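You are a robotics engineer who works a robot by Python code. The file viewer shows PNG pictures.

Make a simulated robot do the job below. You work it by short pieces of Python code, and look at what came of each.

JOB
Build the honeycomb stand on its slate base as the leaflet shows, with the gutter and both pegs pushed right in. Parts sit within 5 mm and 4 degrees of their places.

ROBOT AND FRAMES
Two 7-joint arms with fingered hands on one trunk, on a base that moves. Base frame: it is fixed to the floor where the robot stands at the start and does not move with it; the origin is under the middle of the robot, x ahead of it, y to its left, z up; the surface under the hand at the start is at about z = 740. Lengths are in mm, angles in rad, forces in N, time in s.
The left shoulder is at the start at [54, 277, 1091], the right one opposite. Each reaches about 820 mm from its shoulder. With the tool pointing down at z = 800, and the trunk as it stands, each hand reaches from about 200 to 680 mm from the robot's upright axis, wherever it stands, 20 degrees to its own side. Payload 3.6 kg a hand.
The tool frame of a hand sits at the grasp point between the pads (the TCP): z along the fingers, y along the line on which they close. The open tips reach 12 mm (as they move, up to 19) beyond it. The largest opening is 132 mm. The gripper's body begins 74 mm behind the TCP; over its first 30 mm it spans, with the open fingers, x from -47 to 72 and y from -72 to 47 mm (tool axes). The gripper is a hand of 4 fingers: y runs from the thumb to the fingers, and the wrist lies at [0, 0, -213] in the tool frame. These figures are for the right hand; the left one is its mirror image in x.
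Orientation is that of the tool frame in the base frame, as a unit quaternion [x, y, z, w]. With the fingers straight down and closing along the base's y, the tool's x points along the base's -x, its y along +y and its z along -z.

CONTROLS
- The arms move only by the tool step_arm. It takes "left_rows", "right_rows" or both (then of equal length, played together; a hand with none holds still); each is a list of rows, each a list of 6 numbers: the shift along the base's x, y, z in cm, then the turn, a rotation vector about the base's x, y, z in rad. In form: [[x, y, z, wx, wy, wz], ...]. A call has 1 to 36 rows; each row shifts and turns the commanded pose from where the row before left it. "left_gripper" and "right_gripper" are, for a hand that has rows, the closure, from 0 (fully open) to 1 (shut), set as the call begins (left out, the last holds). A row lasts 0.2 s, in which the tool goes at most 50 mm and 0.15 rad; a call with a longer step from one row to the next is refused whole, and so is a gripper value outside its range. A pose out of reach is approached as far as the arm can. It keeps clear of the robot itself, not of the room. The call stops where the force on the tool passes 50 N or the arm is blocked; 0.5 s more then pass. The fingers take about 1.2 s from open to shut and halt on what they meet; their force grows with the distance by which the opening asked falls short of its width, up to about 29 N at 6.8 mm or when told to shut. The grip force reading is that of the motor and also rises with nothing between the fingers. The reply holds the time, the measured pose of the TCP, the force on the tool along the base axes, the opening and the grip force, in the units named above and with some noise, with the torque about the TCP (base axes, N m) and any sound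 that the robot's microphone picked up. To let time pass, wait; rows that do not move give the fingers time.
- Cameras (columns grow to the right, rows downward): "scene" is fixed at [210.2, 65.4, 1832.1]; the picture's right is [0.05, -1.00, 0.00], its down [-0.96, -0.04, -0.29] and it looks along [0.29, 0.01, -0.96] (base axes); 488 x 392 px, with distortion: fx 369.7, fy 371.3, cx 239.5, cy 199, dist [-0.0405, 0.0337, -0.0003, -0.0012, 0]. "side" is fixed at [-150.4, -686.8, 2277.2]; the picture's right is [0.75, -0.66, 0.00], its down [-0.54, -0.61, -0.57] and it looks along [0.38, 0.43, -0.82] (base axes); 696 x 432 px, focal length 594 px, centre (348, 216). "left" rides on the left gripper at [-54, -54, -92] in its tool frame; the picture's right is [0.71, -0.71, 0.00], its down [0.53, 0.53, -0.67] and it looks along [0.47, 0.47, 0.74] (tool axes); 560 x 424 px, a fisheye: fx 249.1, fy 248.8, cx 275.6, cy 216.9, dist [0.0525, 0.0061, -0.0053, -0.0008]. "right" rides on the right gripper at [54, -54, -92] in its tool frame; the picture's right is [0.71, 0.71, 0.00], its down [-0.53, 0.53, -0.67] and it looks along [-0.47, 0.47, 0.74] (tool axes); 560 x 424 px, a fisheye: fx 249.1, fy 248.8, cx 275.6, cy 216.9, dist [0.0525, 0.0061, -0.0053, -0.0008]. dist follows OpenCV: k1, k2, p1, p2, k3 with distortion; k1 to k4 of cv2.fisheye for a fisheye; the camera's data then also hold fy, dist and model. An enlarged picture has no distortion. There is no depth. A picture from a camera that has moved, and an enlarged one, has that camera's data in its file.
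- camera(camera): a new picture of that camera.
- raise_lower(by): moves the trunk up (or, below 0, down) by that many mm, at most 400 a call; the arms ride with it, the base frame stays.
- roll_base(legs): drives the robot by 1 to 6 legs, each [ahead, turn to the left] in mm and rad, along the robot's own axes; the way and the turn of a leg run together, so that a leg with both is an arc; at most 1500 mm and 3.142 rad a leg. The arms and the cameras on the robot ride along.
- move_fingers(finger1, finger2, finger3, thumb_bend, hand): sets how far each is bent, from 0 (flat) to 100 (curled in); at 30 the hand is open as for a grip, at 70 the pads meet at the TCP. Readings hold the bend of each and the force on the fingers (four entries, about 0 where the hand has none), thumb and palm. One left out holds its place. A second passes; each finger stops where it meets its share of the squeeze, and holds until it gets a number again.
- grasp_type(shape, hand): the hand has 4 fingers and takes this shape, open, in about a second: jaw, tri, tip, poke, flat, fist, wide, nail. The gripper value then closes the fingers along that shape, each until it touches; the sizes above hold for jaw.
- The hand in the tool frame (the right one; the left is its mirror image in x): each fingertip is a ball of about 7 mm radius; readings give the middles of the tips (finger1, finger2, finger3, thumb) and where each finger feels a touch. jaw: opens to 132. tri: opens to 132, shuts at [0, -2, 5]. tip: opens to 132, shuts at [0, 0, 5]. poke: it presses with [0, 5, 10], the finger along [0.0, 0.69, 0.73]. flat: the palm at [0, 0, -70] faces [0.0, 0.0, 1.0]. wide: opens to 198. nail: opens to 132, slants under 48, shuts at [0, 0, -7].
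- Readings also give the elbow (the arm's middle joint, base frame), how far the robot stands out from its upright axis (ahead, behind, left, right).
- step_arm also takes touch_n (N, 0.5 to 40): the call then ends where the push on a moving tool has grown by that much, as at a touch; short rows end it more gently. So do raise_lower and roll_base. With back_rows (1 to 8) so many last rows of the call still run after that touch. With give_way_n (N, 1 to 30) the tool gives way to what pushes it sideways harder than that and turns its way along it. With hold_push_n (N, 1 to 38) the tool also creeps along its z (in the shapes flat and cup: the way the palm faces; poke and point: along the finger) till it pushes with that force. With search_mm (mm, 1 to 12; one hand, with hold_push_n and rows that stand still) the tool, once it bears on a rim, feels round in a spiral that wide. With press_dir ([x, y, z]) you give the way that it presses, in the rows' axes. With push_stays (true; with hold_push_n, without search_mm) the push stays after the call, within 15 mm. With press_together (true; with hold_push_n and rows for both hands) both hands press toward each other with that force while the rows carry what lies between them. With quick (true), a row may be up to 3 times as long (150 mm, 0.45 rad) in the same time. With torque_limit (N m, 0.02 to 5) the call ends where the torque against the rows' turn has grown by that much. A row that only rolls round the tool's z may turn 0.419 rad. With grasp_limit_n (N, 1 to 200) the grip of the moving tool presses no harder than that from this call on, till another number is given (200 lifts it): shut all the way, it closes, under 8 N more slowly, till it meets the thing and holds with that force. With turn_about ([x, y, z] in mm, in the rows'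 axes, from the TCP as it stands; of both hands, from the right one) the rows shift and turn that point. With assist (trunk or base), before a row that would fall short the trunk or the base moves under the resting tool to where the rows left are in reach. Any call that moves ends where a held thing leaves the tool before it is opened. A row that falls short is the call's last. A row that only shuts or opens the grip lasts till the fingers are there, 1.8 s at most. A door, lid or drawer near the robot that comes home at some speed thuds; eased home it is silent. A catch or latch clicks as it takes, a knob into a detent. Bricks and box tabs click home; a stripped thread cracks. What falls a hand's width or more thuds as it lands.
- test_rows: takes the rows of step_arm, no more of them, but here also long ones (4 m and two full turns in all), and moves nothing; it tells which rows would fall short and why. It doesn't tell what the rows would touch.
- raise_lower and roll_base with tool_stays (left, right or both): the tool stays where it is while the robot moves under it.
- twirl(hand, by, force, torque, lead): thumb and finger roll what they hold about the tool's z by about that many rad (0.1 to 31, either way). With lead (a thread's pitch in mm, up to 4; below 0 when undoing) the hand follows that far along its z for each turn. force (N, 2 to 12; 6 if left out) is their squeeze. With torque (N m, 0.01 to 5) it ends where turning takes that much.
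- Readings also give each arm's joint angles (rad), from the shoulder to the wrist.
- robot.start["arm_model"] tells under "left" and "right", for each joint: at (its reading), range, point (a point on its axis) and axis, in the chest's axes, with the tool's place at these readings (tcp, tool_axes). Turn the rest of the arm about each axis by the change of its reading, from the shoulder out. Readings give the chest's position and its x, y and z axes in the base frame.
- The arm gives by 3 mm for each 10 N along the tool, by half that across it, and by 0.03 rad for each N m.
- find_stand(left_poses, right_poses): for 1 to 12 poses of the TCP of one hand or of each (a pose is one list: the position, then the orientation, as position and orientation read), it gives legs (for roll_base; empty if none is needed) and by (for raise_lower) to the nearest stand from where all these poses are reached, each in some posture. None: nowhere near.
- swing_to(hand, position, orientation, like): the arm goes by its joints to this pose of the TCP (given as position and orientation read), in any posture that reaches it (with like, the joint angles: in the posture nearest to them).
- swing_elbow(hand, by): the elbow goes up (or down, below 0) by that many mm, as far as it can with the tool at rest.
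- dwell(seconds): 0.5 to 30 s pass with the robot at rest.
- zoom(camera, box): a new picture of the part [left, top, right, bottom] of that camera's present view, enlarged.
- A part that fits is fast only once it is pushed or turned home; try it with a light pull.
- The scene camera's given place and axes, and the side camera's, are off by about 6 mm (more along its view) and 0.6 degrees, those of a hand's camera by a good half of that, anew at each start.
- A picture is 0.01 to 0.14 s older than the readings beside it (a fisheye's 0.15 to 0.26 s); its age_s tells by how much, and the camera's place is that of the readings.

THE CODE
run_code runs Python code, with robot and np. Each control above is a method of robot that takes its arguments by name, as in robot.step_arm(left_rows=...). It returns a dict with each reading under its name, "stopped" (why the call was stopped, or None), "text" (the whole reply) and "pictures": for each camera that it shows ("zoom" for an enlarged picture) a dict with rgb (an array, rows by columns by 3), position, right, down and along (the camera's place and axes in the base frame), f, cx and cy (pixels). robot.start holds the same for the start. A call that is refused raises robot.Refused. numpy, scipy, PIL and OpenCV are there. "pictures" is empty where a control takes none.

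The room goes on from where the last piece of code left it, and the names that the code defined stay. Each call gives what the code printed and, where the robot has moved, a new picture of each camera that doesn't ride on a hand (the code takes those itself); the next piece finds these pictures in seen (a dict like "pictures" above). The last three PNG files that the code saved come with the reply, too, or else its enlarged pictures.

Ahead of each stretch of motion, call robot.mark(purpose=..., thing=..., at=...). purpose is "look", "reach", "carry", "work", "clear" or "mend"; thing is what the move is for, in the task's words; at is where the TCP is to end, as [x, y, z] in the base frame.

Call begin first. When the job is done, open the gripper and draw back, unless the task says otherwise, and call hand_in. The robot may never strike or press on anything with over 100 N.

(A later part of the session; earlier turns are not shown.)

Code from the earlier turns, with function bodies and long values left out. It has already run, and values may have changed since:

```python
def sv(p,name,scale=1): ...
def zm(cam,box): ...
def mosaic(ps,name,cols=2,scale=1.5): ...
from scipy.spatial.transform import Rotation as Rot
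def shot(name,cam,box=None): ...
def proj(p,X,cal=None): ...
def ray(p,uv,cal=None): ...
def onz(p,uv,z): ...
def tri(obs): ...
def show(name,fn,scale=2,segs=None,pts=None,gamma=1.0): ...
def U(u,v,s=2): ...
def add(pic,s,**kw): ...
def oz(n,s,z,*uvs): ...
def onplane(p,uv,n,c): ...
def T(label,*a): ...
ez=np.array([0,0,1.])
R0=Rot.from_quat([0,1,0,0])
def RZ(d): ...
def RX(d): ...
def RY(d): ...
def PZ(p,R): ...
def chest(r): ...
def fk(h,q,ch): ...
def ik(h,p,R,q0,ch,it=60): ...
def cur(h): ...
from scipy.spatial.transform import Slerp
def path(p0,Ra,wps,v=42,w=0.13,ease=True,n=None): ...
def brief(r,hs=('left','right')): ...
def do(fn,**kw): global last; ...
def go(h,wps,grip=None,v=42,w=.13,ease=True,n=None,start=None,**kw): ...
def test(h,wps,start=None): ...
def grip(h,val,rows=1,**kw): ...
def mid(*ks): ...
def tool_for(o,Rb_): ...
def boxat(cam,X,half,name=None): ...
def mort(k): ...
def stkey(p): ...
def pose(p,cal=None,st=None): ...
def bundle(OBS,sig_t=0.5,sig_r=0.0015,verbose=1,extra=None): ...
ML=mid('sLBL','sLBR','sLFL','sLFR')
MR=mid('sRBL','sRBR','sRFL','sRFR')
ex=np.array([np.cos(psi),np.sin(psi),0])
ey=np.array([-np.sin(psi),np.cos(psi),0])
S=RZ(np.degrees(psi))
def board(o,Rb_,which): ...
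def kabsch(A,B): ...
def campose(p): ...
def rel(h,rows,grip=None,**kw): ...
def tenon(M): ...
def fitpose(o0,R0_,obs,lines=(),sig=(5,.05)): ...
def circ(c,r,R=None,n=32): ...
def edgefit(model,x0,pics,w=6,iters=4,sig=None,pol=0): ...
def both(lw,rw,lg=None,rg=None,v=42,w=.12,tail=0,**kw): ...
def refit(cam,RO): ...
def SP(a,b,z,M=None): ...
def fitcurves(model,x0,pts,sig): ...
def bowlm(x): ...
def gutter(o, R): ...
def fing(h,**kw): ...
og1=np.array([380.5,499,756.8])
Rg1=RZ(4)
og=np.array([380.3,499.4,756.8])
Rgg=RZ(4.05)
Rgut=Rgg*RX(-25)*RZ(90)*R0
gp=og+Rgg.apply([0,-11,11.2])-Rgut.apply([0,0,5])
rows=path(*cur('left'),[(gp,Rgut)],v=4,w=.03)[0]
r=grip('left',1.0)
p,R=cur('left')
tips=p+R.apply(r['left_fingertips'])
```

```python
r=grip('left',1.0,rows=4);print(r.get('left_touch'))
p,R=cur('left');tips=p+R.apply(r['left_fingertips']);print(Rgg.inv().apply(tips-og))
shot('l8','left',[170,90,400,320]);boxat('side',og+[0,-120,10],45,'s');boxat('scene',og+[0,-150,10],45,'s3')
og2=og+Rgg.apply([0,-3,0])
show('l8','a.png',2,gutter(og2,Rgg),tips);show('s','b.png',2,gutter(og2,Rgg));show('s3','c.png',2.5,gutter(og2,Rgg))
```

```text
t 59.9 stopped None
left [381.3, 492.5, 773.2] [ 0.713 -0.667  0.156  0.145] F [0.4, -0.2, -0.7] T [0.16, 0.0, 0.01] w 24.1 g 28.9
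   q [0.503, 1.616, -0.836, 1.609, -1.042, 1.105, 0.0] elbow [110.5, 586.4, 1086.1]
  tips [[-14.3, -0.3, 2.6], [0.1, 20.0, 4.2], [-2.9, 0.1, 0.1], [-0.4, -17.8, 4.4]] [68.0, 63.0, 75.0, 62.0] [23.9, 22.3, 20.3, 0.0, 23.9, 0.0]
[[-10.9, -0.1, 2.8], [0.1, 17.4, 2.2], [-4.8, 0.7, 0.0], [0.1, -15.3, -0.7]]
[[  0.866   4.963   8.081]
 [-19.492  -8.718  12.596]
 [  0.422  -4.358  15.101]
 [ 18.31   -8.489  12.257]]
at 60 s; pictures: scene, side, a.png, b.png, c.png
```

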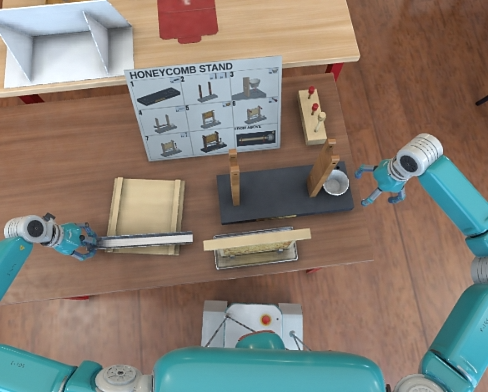

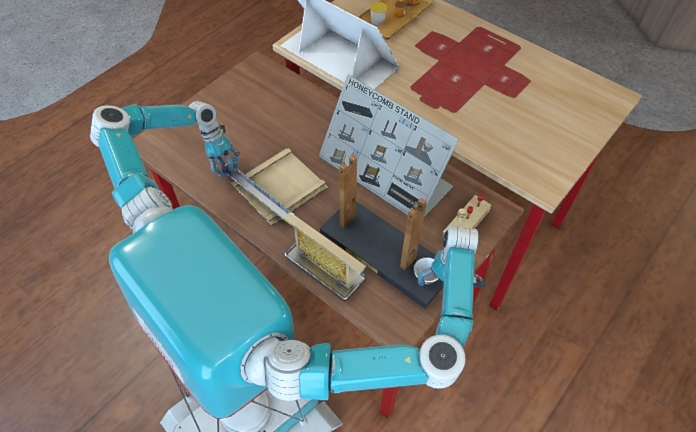

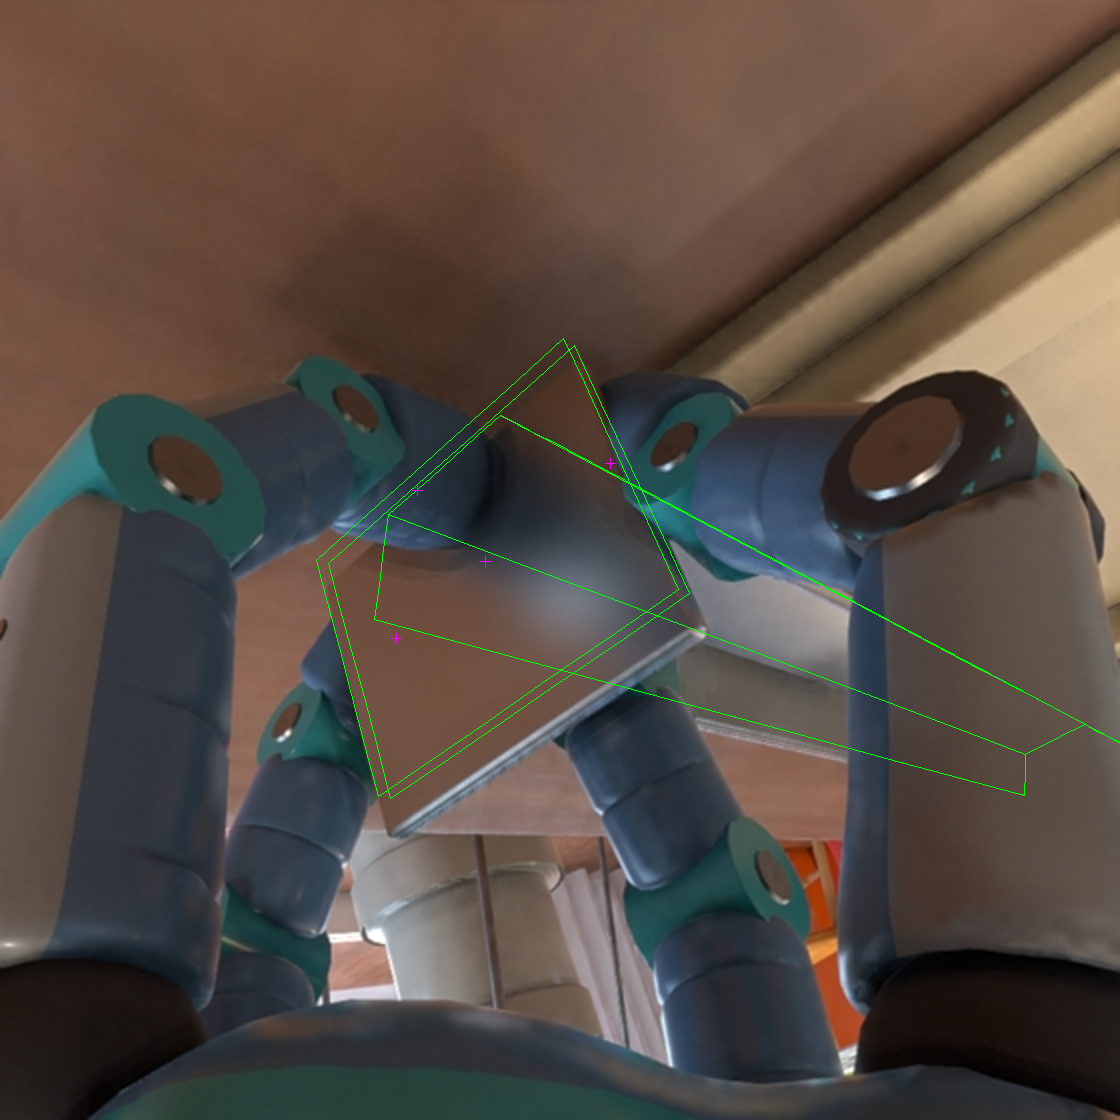

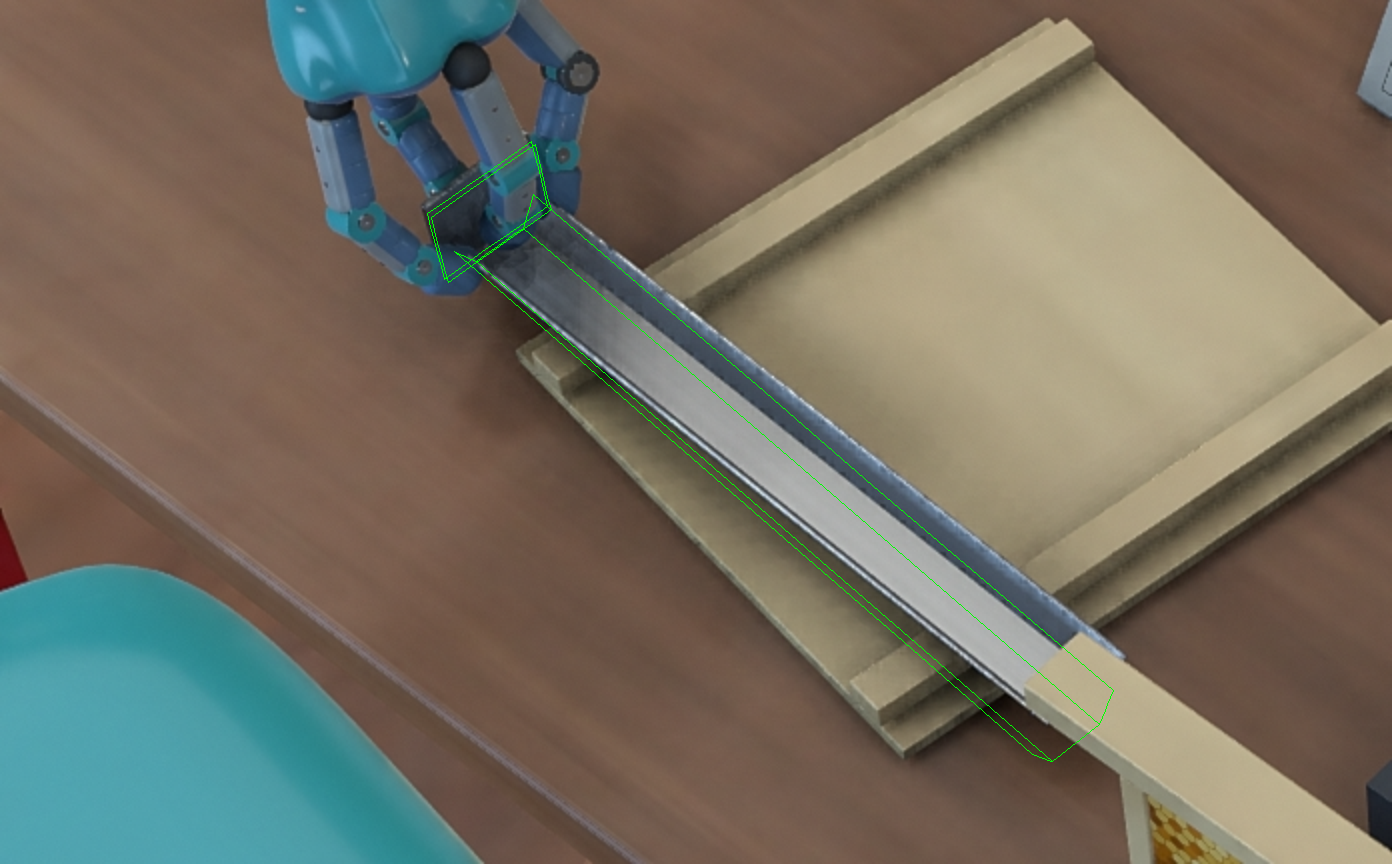

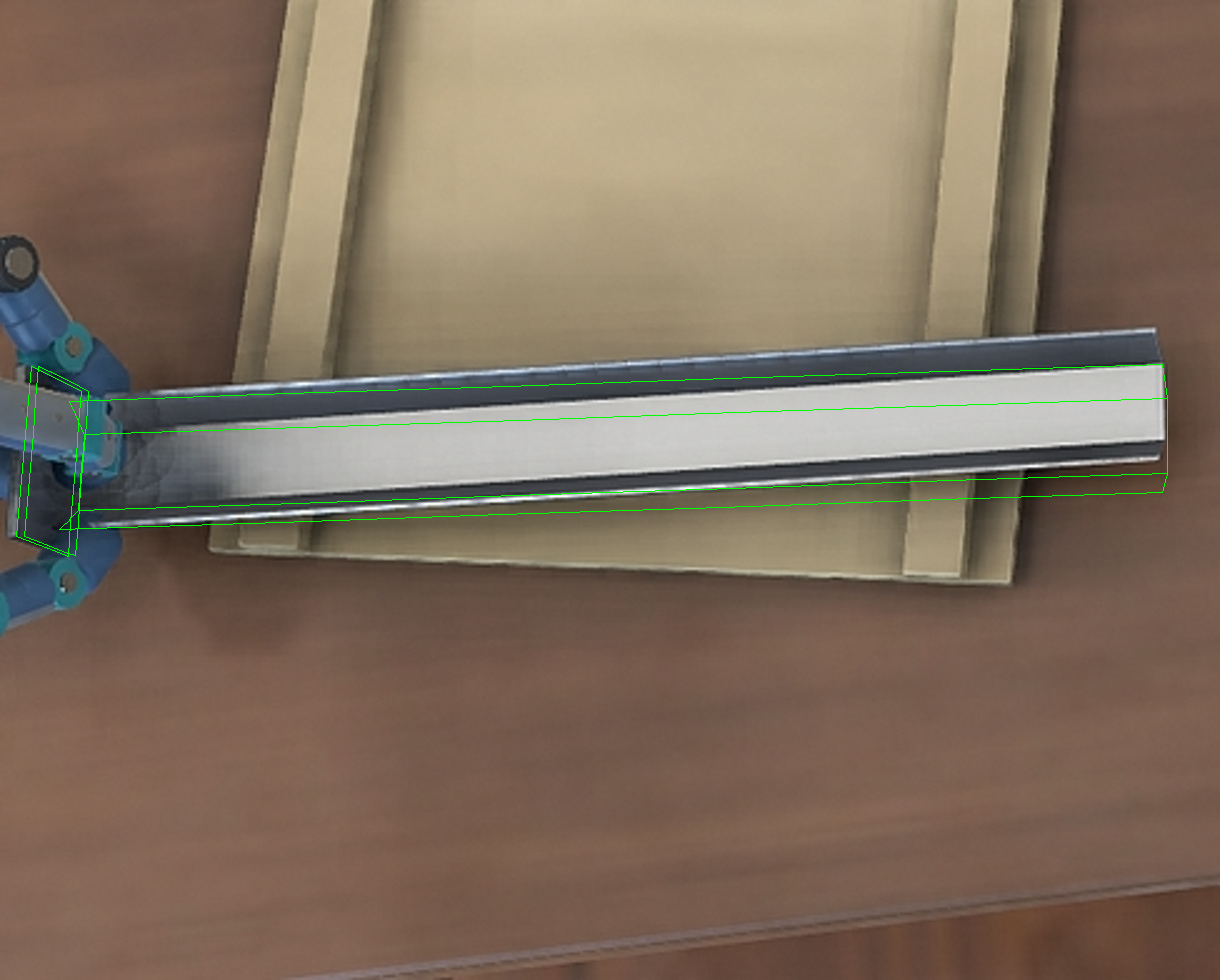

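```python
GL=294.5
def gutter(o,R):
    segs=[]
    for a,b in((-17.4,12.4),(17.4,12.4),(-10.3,0.6),(10.3,0.6)): segs.append([(a,0,b),(a,-GL,b)])
    for y in(0,-GL): segs.append([(-17.4,y,12.4),(-10.3,y,.6),(10.3,y,.6),(17.4,y,12.4)])
    for y in(0,2.5): segs.append([(-22.5,y,0),(22.5,y,0),(22.5,y,34.8),(-22.5,y,34.8),(-22.5,y,0)])
    return [np.asarray(o)+R.apply(s) for s in segs]
FR_=((17.4,0,12.4),(17.4,-GL,12.4));NR_=((-17.4,0,12.4),(-17.4,-GL,12.4))
o,Rq=fitpose(og2,Rgg*RX(-4),[('s3',2.5,1156,328,(17.4,-GL,12.4)),('s3',2.5,1164,365,(10.3,-GL,.6)),('s3',2.5,1165,439,(-10.3,-GL,.6)),('s3',2.5,1158,459,(-17.4,-GL,12.4)),('s',2,1126,657,(17.4,-GL,12.4)),('l8',2,699,626,(22.5,2.5,34.8)),('l8',2,390,835,(-22.5,2.5,34.8)),('l8',2,568,361,(22.5,2.5,0))],
 [('l8',2,698,724,*NR_),('l8',2,845,760,*NR_),('s3',2.5,300,381,*FR_),('s3',2.5,300,510,*NR_),('s',2,700,318,*FR_),('s',2,700,445,*NR_)],sig=(5,.2))
print(o,Rq.as_euler('ZXY',degrees=True))
show('l8','a.png',2,gutter(o,Rq));show('s','b.png',2,gutter(o,Rq))
p,R=cur('left');inR=R.inv()*Rq; inp=R.inv().apply(o-p);print(inp)
slope=np.radians(7.0);Rfin=S*RX(7.0);ug=Rfin.apply([0,-1,0]);print(ug)
WL=ML+ez*(85.9+12.6);WR=MR+ez*(57.8+12.6)   # window centres
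def gut_at(s,dz=0):
    # tip's section centre s mm past the left window's centre, on the line through both window centres
    c=WL+ug*s+ez*dz; return c-Rfin.apply([0,-GL,6.2])
pre,Rpre=tool_for(gut_at(-25),Rfin);print(pre,Rpre.apply([0,0,1]))
sl=Slerp([0,1],Rot.concatenate([R,Rpre]))
wps=[(p+[0,0,40],R),([425,470,880],sl(.55)),(pre-ug*25,Rpre),(pre,Rpre)]
rows,X,Q=path(p,R,wps,v=26,w=.06)
tip=np.array([x+q.apply(inp+inR.apply([0,-GL,6])) for x,q in zip(X,Q)]);print(len(rows));print(np.c_[X,tip].round())
test('left',wps+[(tool_for(gut_at(240),Rfin)[0],Rpre)])
```

```text
shift [0.641 0.527 5.302] rot [3.233 0.719 1.327] res [ 0.   0.7 -0.6 -0.2 -0.4  0.3  0.3 -0.4  0.9  1.5 -1.7 -1.  -0.4  0.5  3.2  0.5 -0.6  0.2  0.2  0.4  0.2  1.8]
[381.153 496.935 762.102] [ 5.396 -0.719  0.45 ]
[-8.654 -0.135  8.243]
[ 0.152 -0.981 -0.122]
[488.901 392.169 913.331] [ 0.042 -0.287 -0.957]
11
[[381. 492. 773. 409. 204. 772.]
 [381. 492. 781. 409. 204. 780.]
 [381. 492. 804. 409. 204. 802.]
 [384. 491. 827. 413. 203. 822.]
 [396. 486. 849. 428. 198. 837.]
 [414. 477. 869. 448. 189. 851.]
 [430. 467. 884. 468. 180. 860.]
 [450. 454. 899. 490. 169. 869.]
 [470. 439. 910. 512. 154. 876.]
 [484. 420. 916. 528. 136. 877.]
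 [488. 400. 915. 533. 116. 875.]
 [489. 392. 913. 533. 108. 873.]]
every row is in reach
left fingertips at the last pose, as now bent (base frame): [[527.0, 144.0, 875.0], [509.0, 128.0, 878.0], [529.0, 134.0, 881.0], [547.0, 133.0, 878.0]]
at 60 s; pictures: scene, side, a.png, b.png
```

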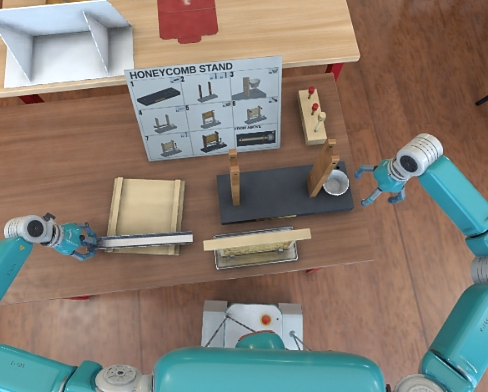

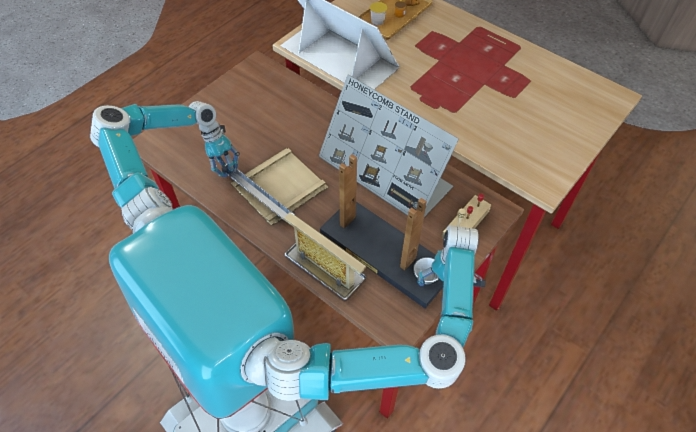

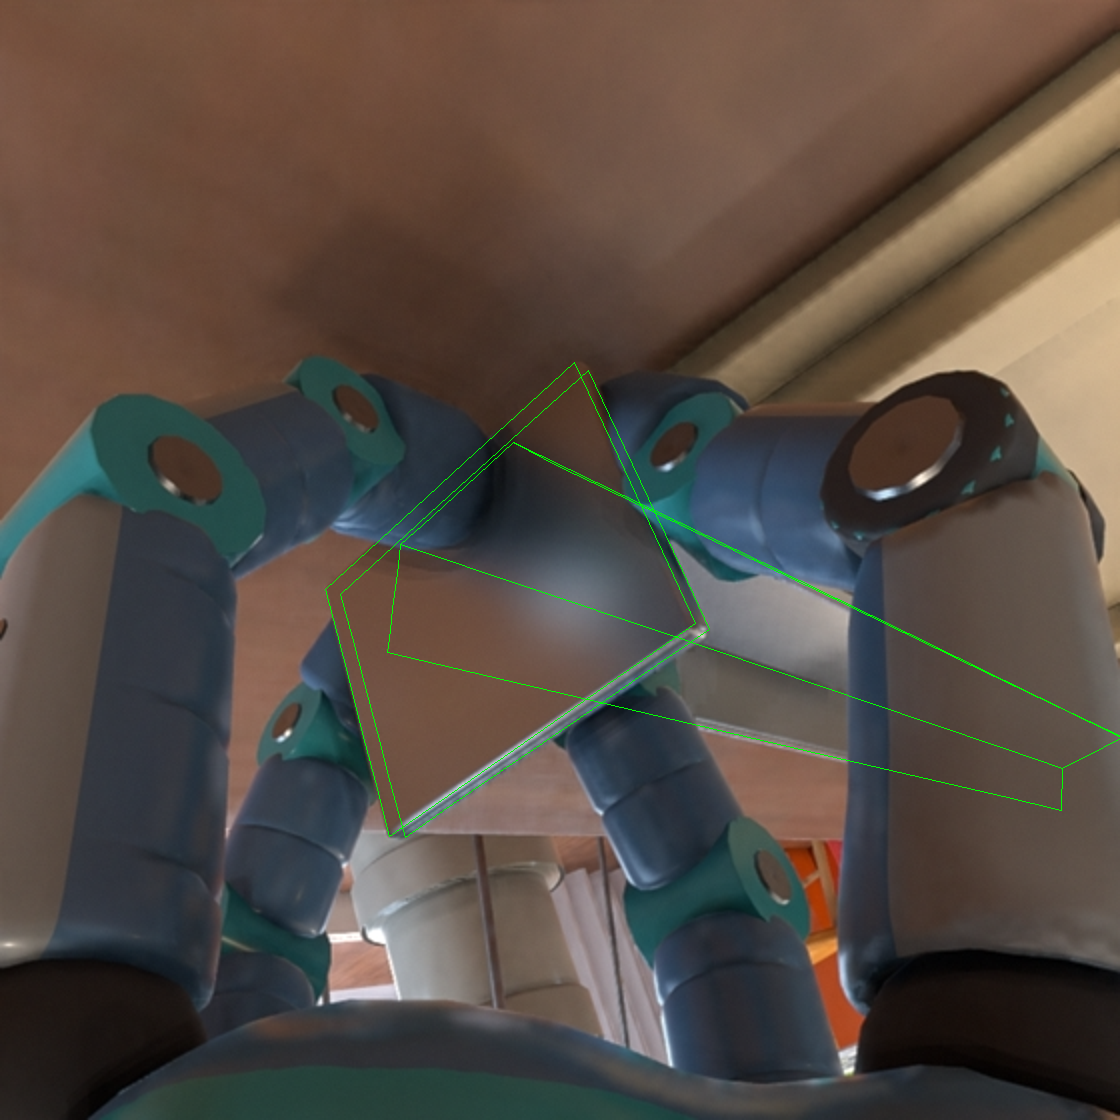

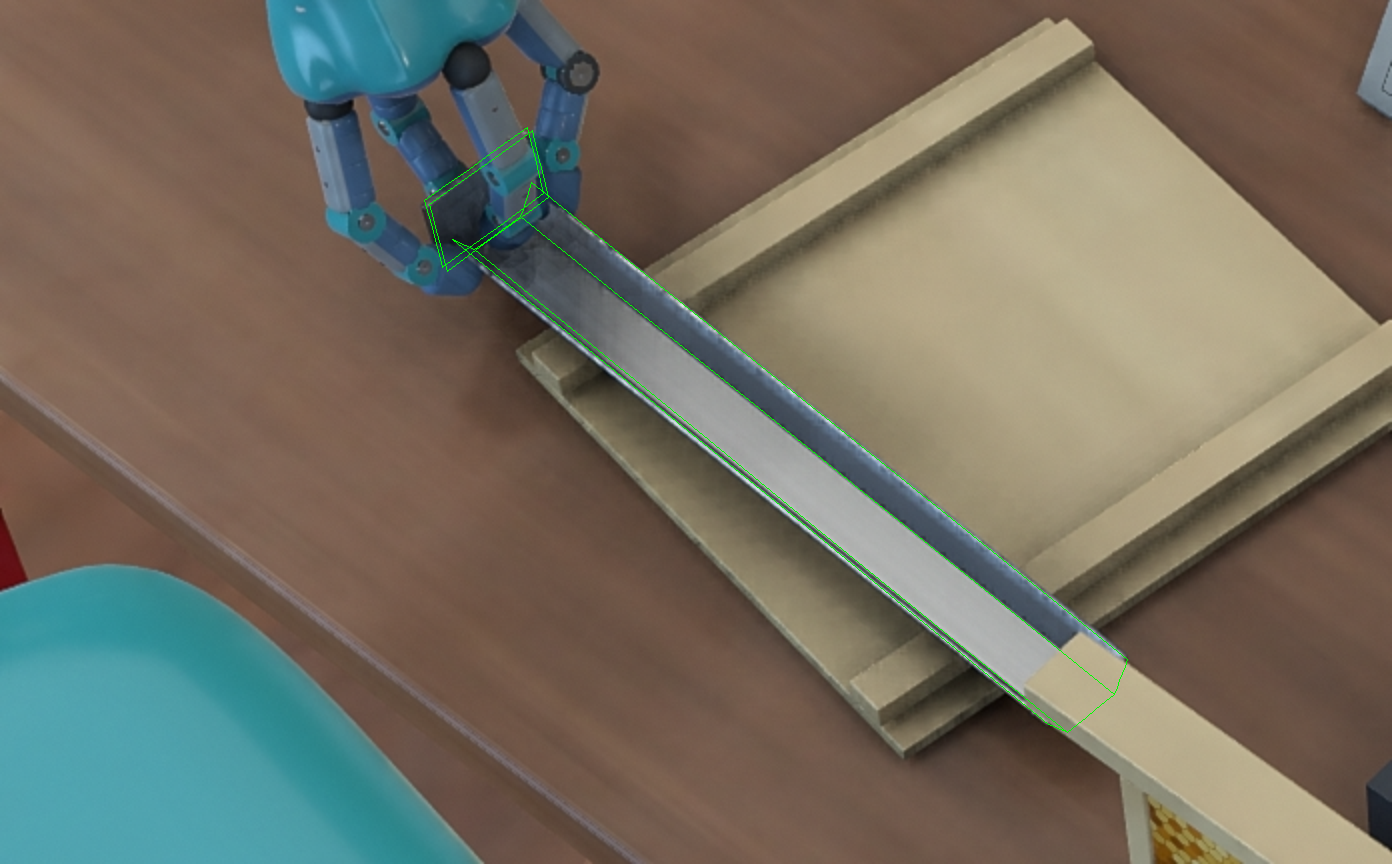

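```python
robot.mark(purpose='carry',thing='gutter',at=pre.round(1).tolist())
r=do('step_arm',left_rows=rows+[[0]*6]*2);brief(r,('left',));print(r['left_finger forces'],r['left_fingertips'])
def gstate():
    p,R=cur('left');o=p+R.apply(inp);Rq=R*inR;t=o+Rq.apply([0,-GL,6.2])
    u=Rq.apply([0,-1,0]);out=[]
    for W in(WL,WR):
        c=t+u*((W-t)@ey)/(u@ey);out.append([round((c-W)@ex,2),round((c-W)[2],2)])
    print('tip past left centre',round(-(t-WL)@ey,1),'axis offset at L,R',out,'rot',(Rfin.inv()*Rq).as_rotvec(degrees=True));return o,Rq,out
o,Rq,_=gstate()
sg=gutter(o,Rq)+board(ML,S,'B')
boxat('scene',WL+ey*30,20,'g_sc');boxat('side',WL+ey*30,18,'g_sd');boxat('left',WL+ey*30,35,'g_l');boxat('scene',WL+ey*170,55,'g_sc2');shot('g_l2','left',[170,90,400,320]);boxat('side',WL+ey*170,45,'g_sd2')
mosaic([show('g_sc',None,2,sg),show('g_sd',None,2,sg)],'a.png',1,1)
mosaic([show('g_l',None,1.5,sg),show('g_l2',None,1.5,sg)],'b.png',2,1)
mosaic([show('g_sc2',None,2,sg),show('g_sd2',None,2,sg)],'c.png',1,1)
```

```text
t 62.6 stopped None
left [487.2, 389.3, 915.0] [ 0.742 -0.653  0.114  0.097] F [-0.3, 0.5, -2.1] T [0.14, 0.02, 0.0] w 24.2 g 29.0
   q [1.047, 1.367, -0.799, 1.59, -1.319, 1.518, 0.586] elbow [205.2, 555.5, 1083.6]
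[25.5, 24.9, 25.8, 0.0, 26.1, 0.0] [[-14.3, -0.3, 2.6], [0.1, 20.0, 4.2], [-2.9, 0.1, 0.1], [-0.2, -16.9, 4.3]]
tip past left centre -22.0 axis offset at L,R [[np.float64(-1.47), np.float64(3.83)], [np.float64(-0.98), np.float64(5.11)]] rot [-0.337  0.054  0.121]
at 63 s; pictures: scene, side, a.png, b.png, c.png
```

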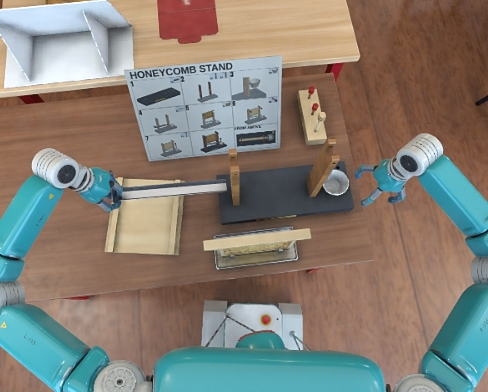

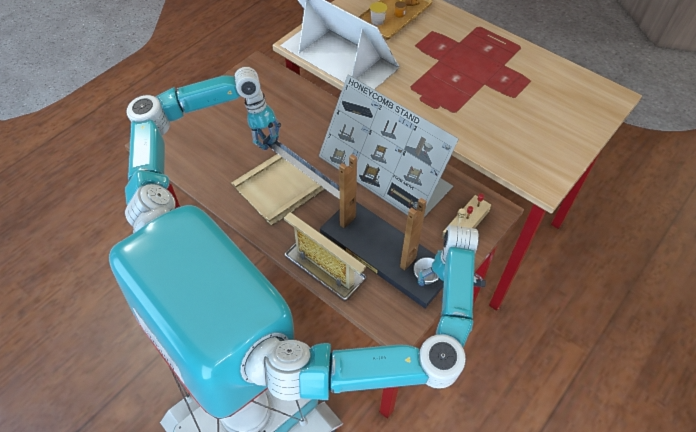

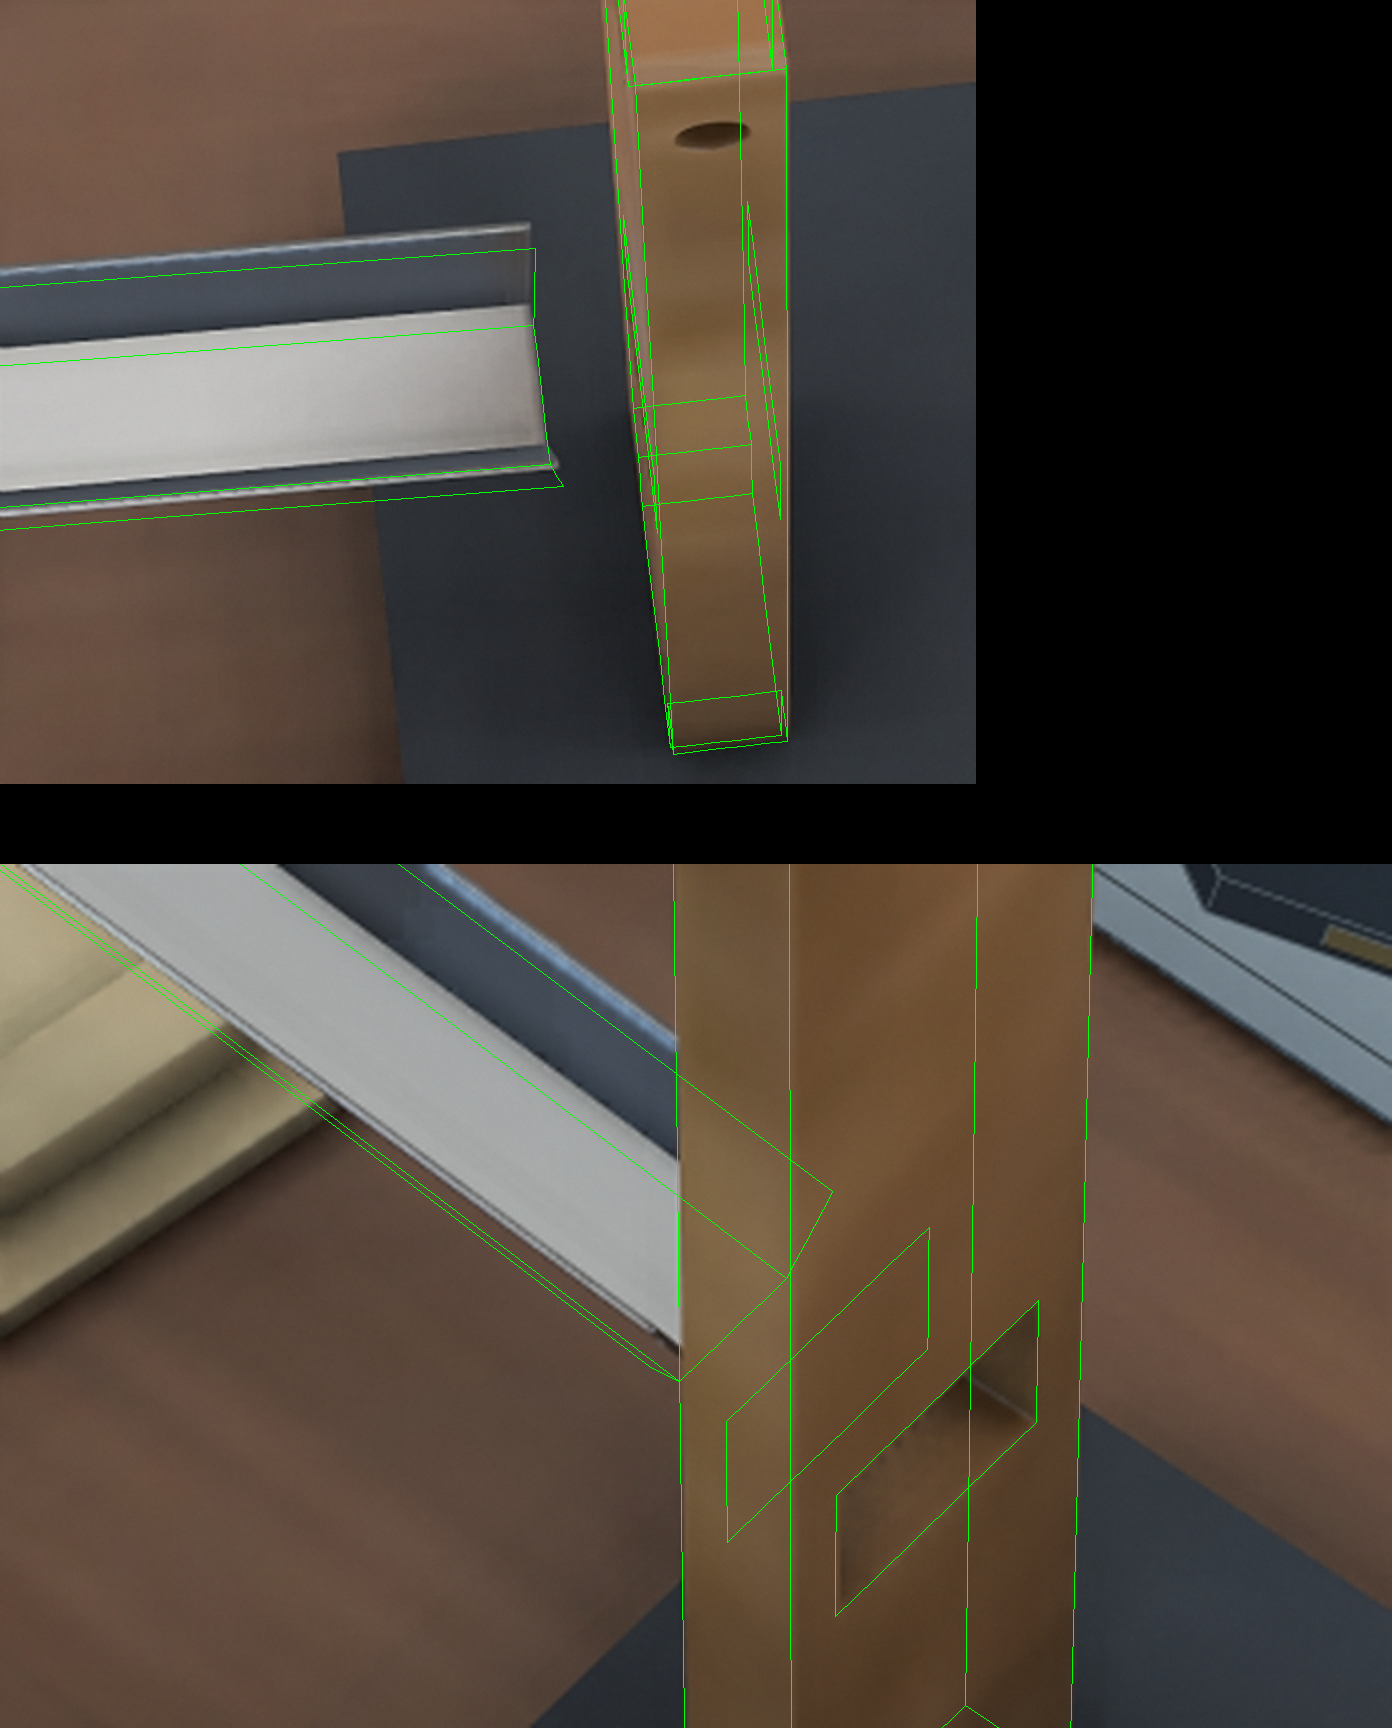

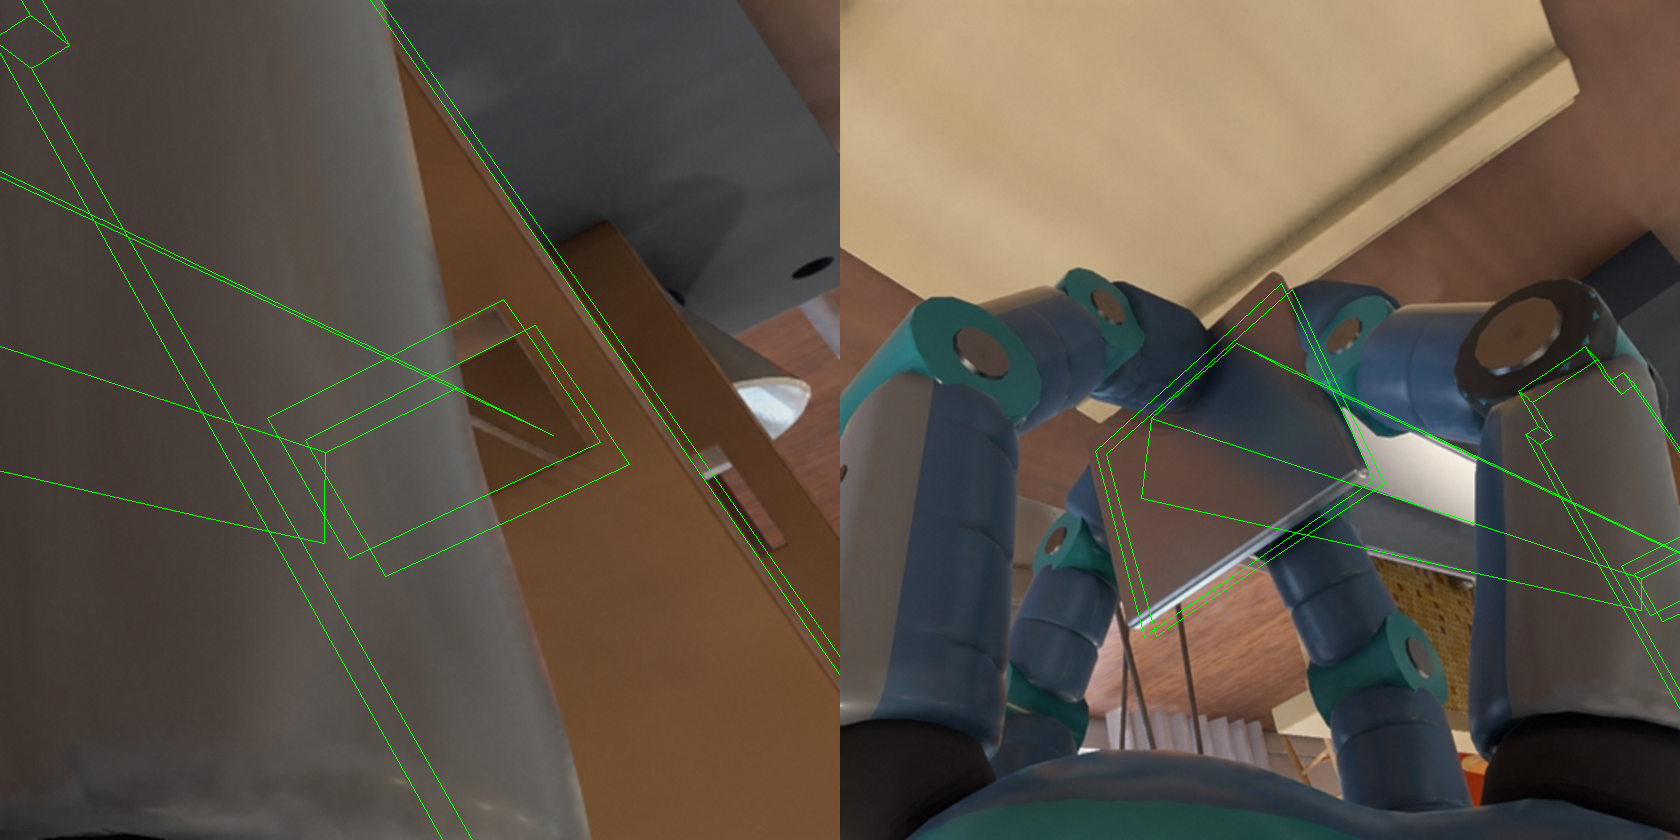

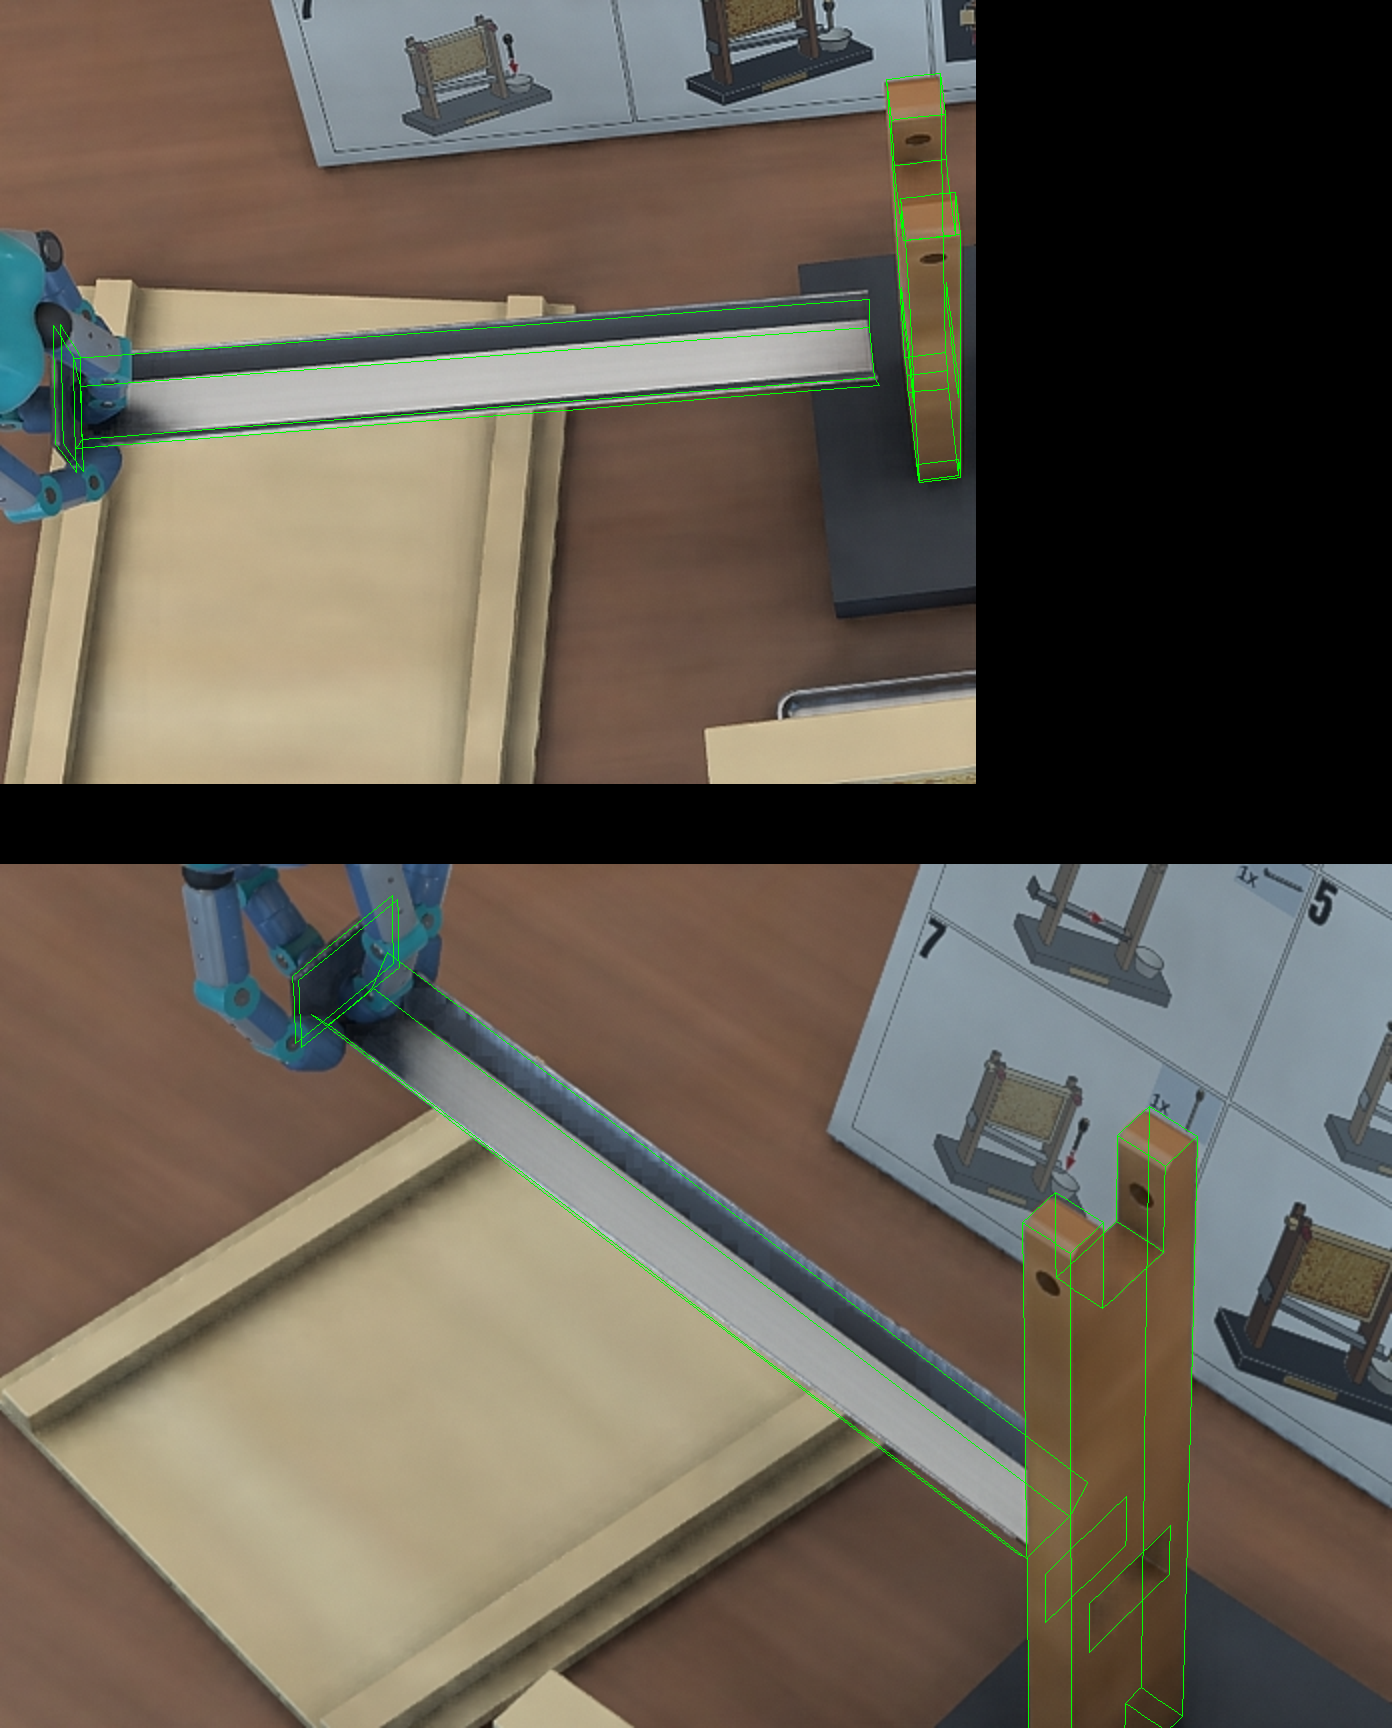

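```python
o,Rq=fitpose(o,Rq,[('g_sc',2,530,224,(17.4,-GL,12.4)),('g_sc',2,528,304,(10.3,-GL,.6)),('g_sc',2,545,444,(-10.3,-GL,.6)),('g_sc',2,558,467,(-17.4,-GL,12.4)),('g_sd',2,655,468,(-17.4,-GL,12.4)),('g_l2',1.5,522,469,(22.5,2.5,34.8)),('g_l2',1.5,289,625,(-22.5,2.5,34.8)),('g_l2',1.5,435,271,(22.5,2.5,0))],
 [('g_l2',1.5,528,549,*NR_),('g_l2',1.5,634,580,*NR_),('g_sc2',2,140,350,*FR_),('g_sc2',2,140,441,*NR_),('g_sd',2,680,176,*FR_),('g_sd',2,300,215,*NR_)],sig=(5,.2))
p,R=cur('left');inR=R.inv()*Rq; inp=R.inv().apply(o-p);print(inp);gstate()
sg=gutter(o,Rq)+board(ML,S,'B')
boxat('right',WL+ey*90,30,'g_r');show('g_r','a.png',2,sg);show('g_sd','b.png',2,sg);show('g_sc','c.png',2,sg)
```

```text
shift [ 0.074  1.065 -1.468] rot [-1.279 -0.892  0.131] res [-0.8  1.6  0.6 -0.2  0.4 -0.1 -0.5 -0.2 -1.7 -0.5 -0.8  0.   2.4 -0.3  0.6  1.7  0.6  3.1 -1.8 -1.6 -0.5  3.1]
[-10.088  -0.338   9.337]
tip past left centre -22.5 axis offset at L,R [[np.float64(-0.19), np.float64(10.06)], [np.float64(1.11), np.float64(17.02)]] rot [-1.738 -0.609  0.332]
at 63 s; pictures: a.png, b.png, c.png
```

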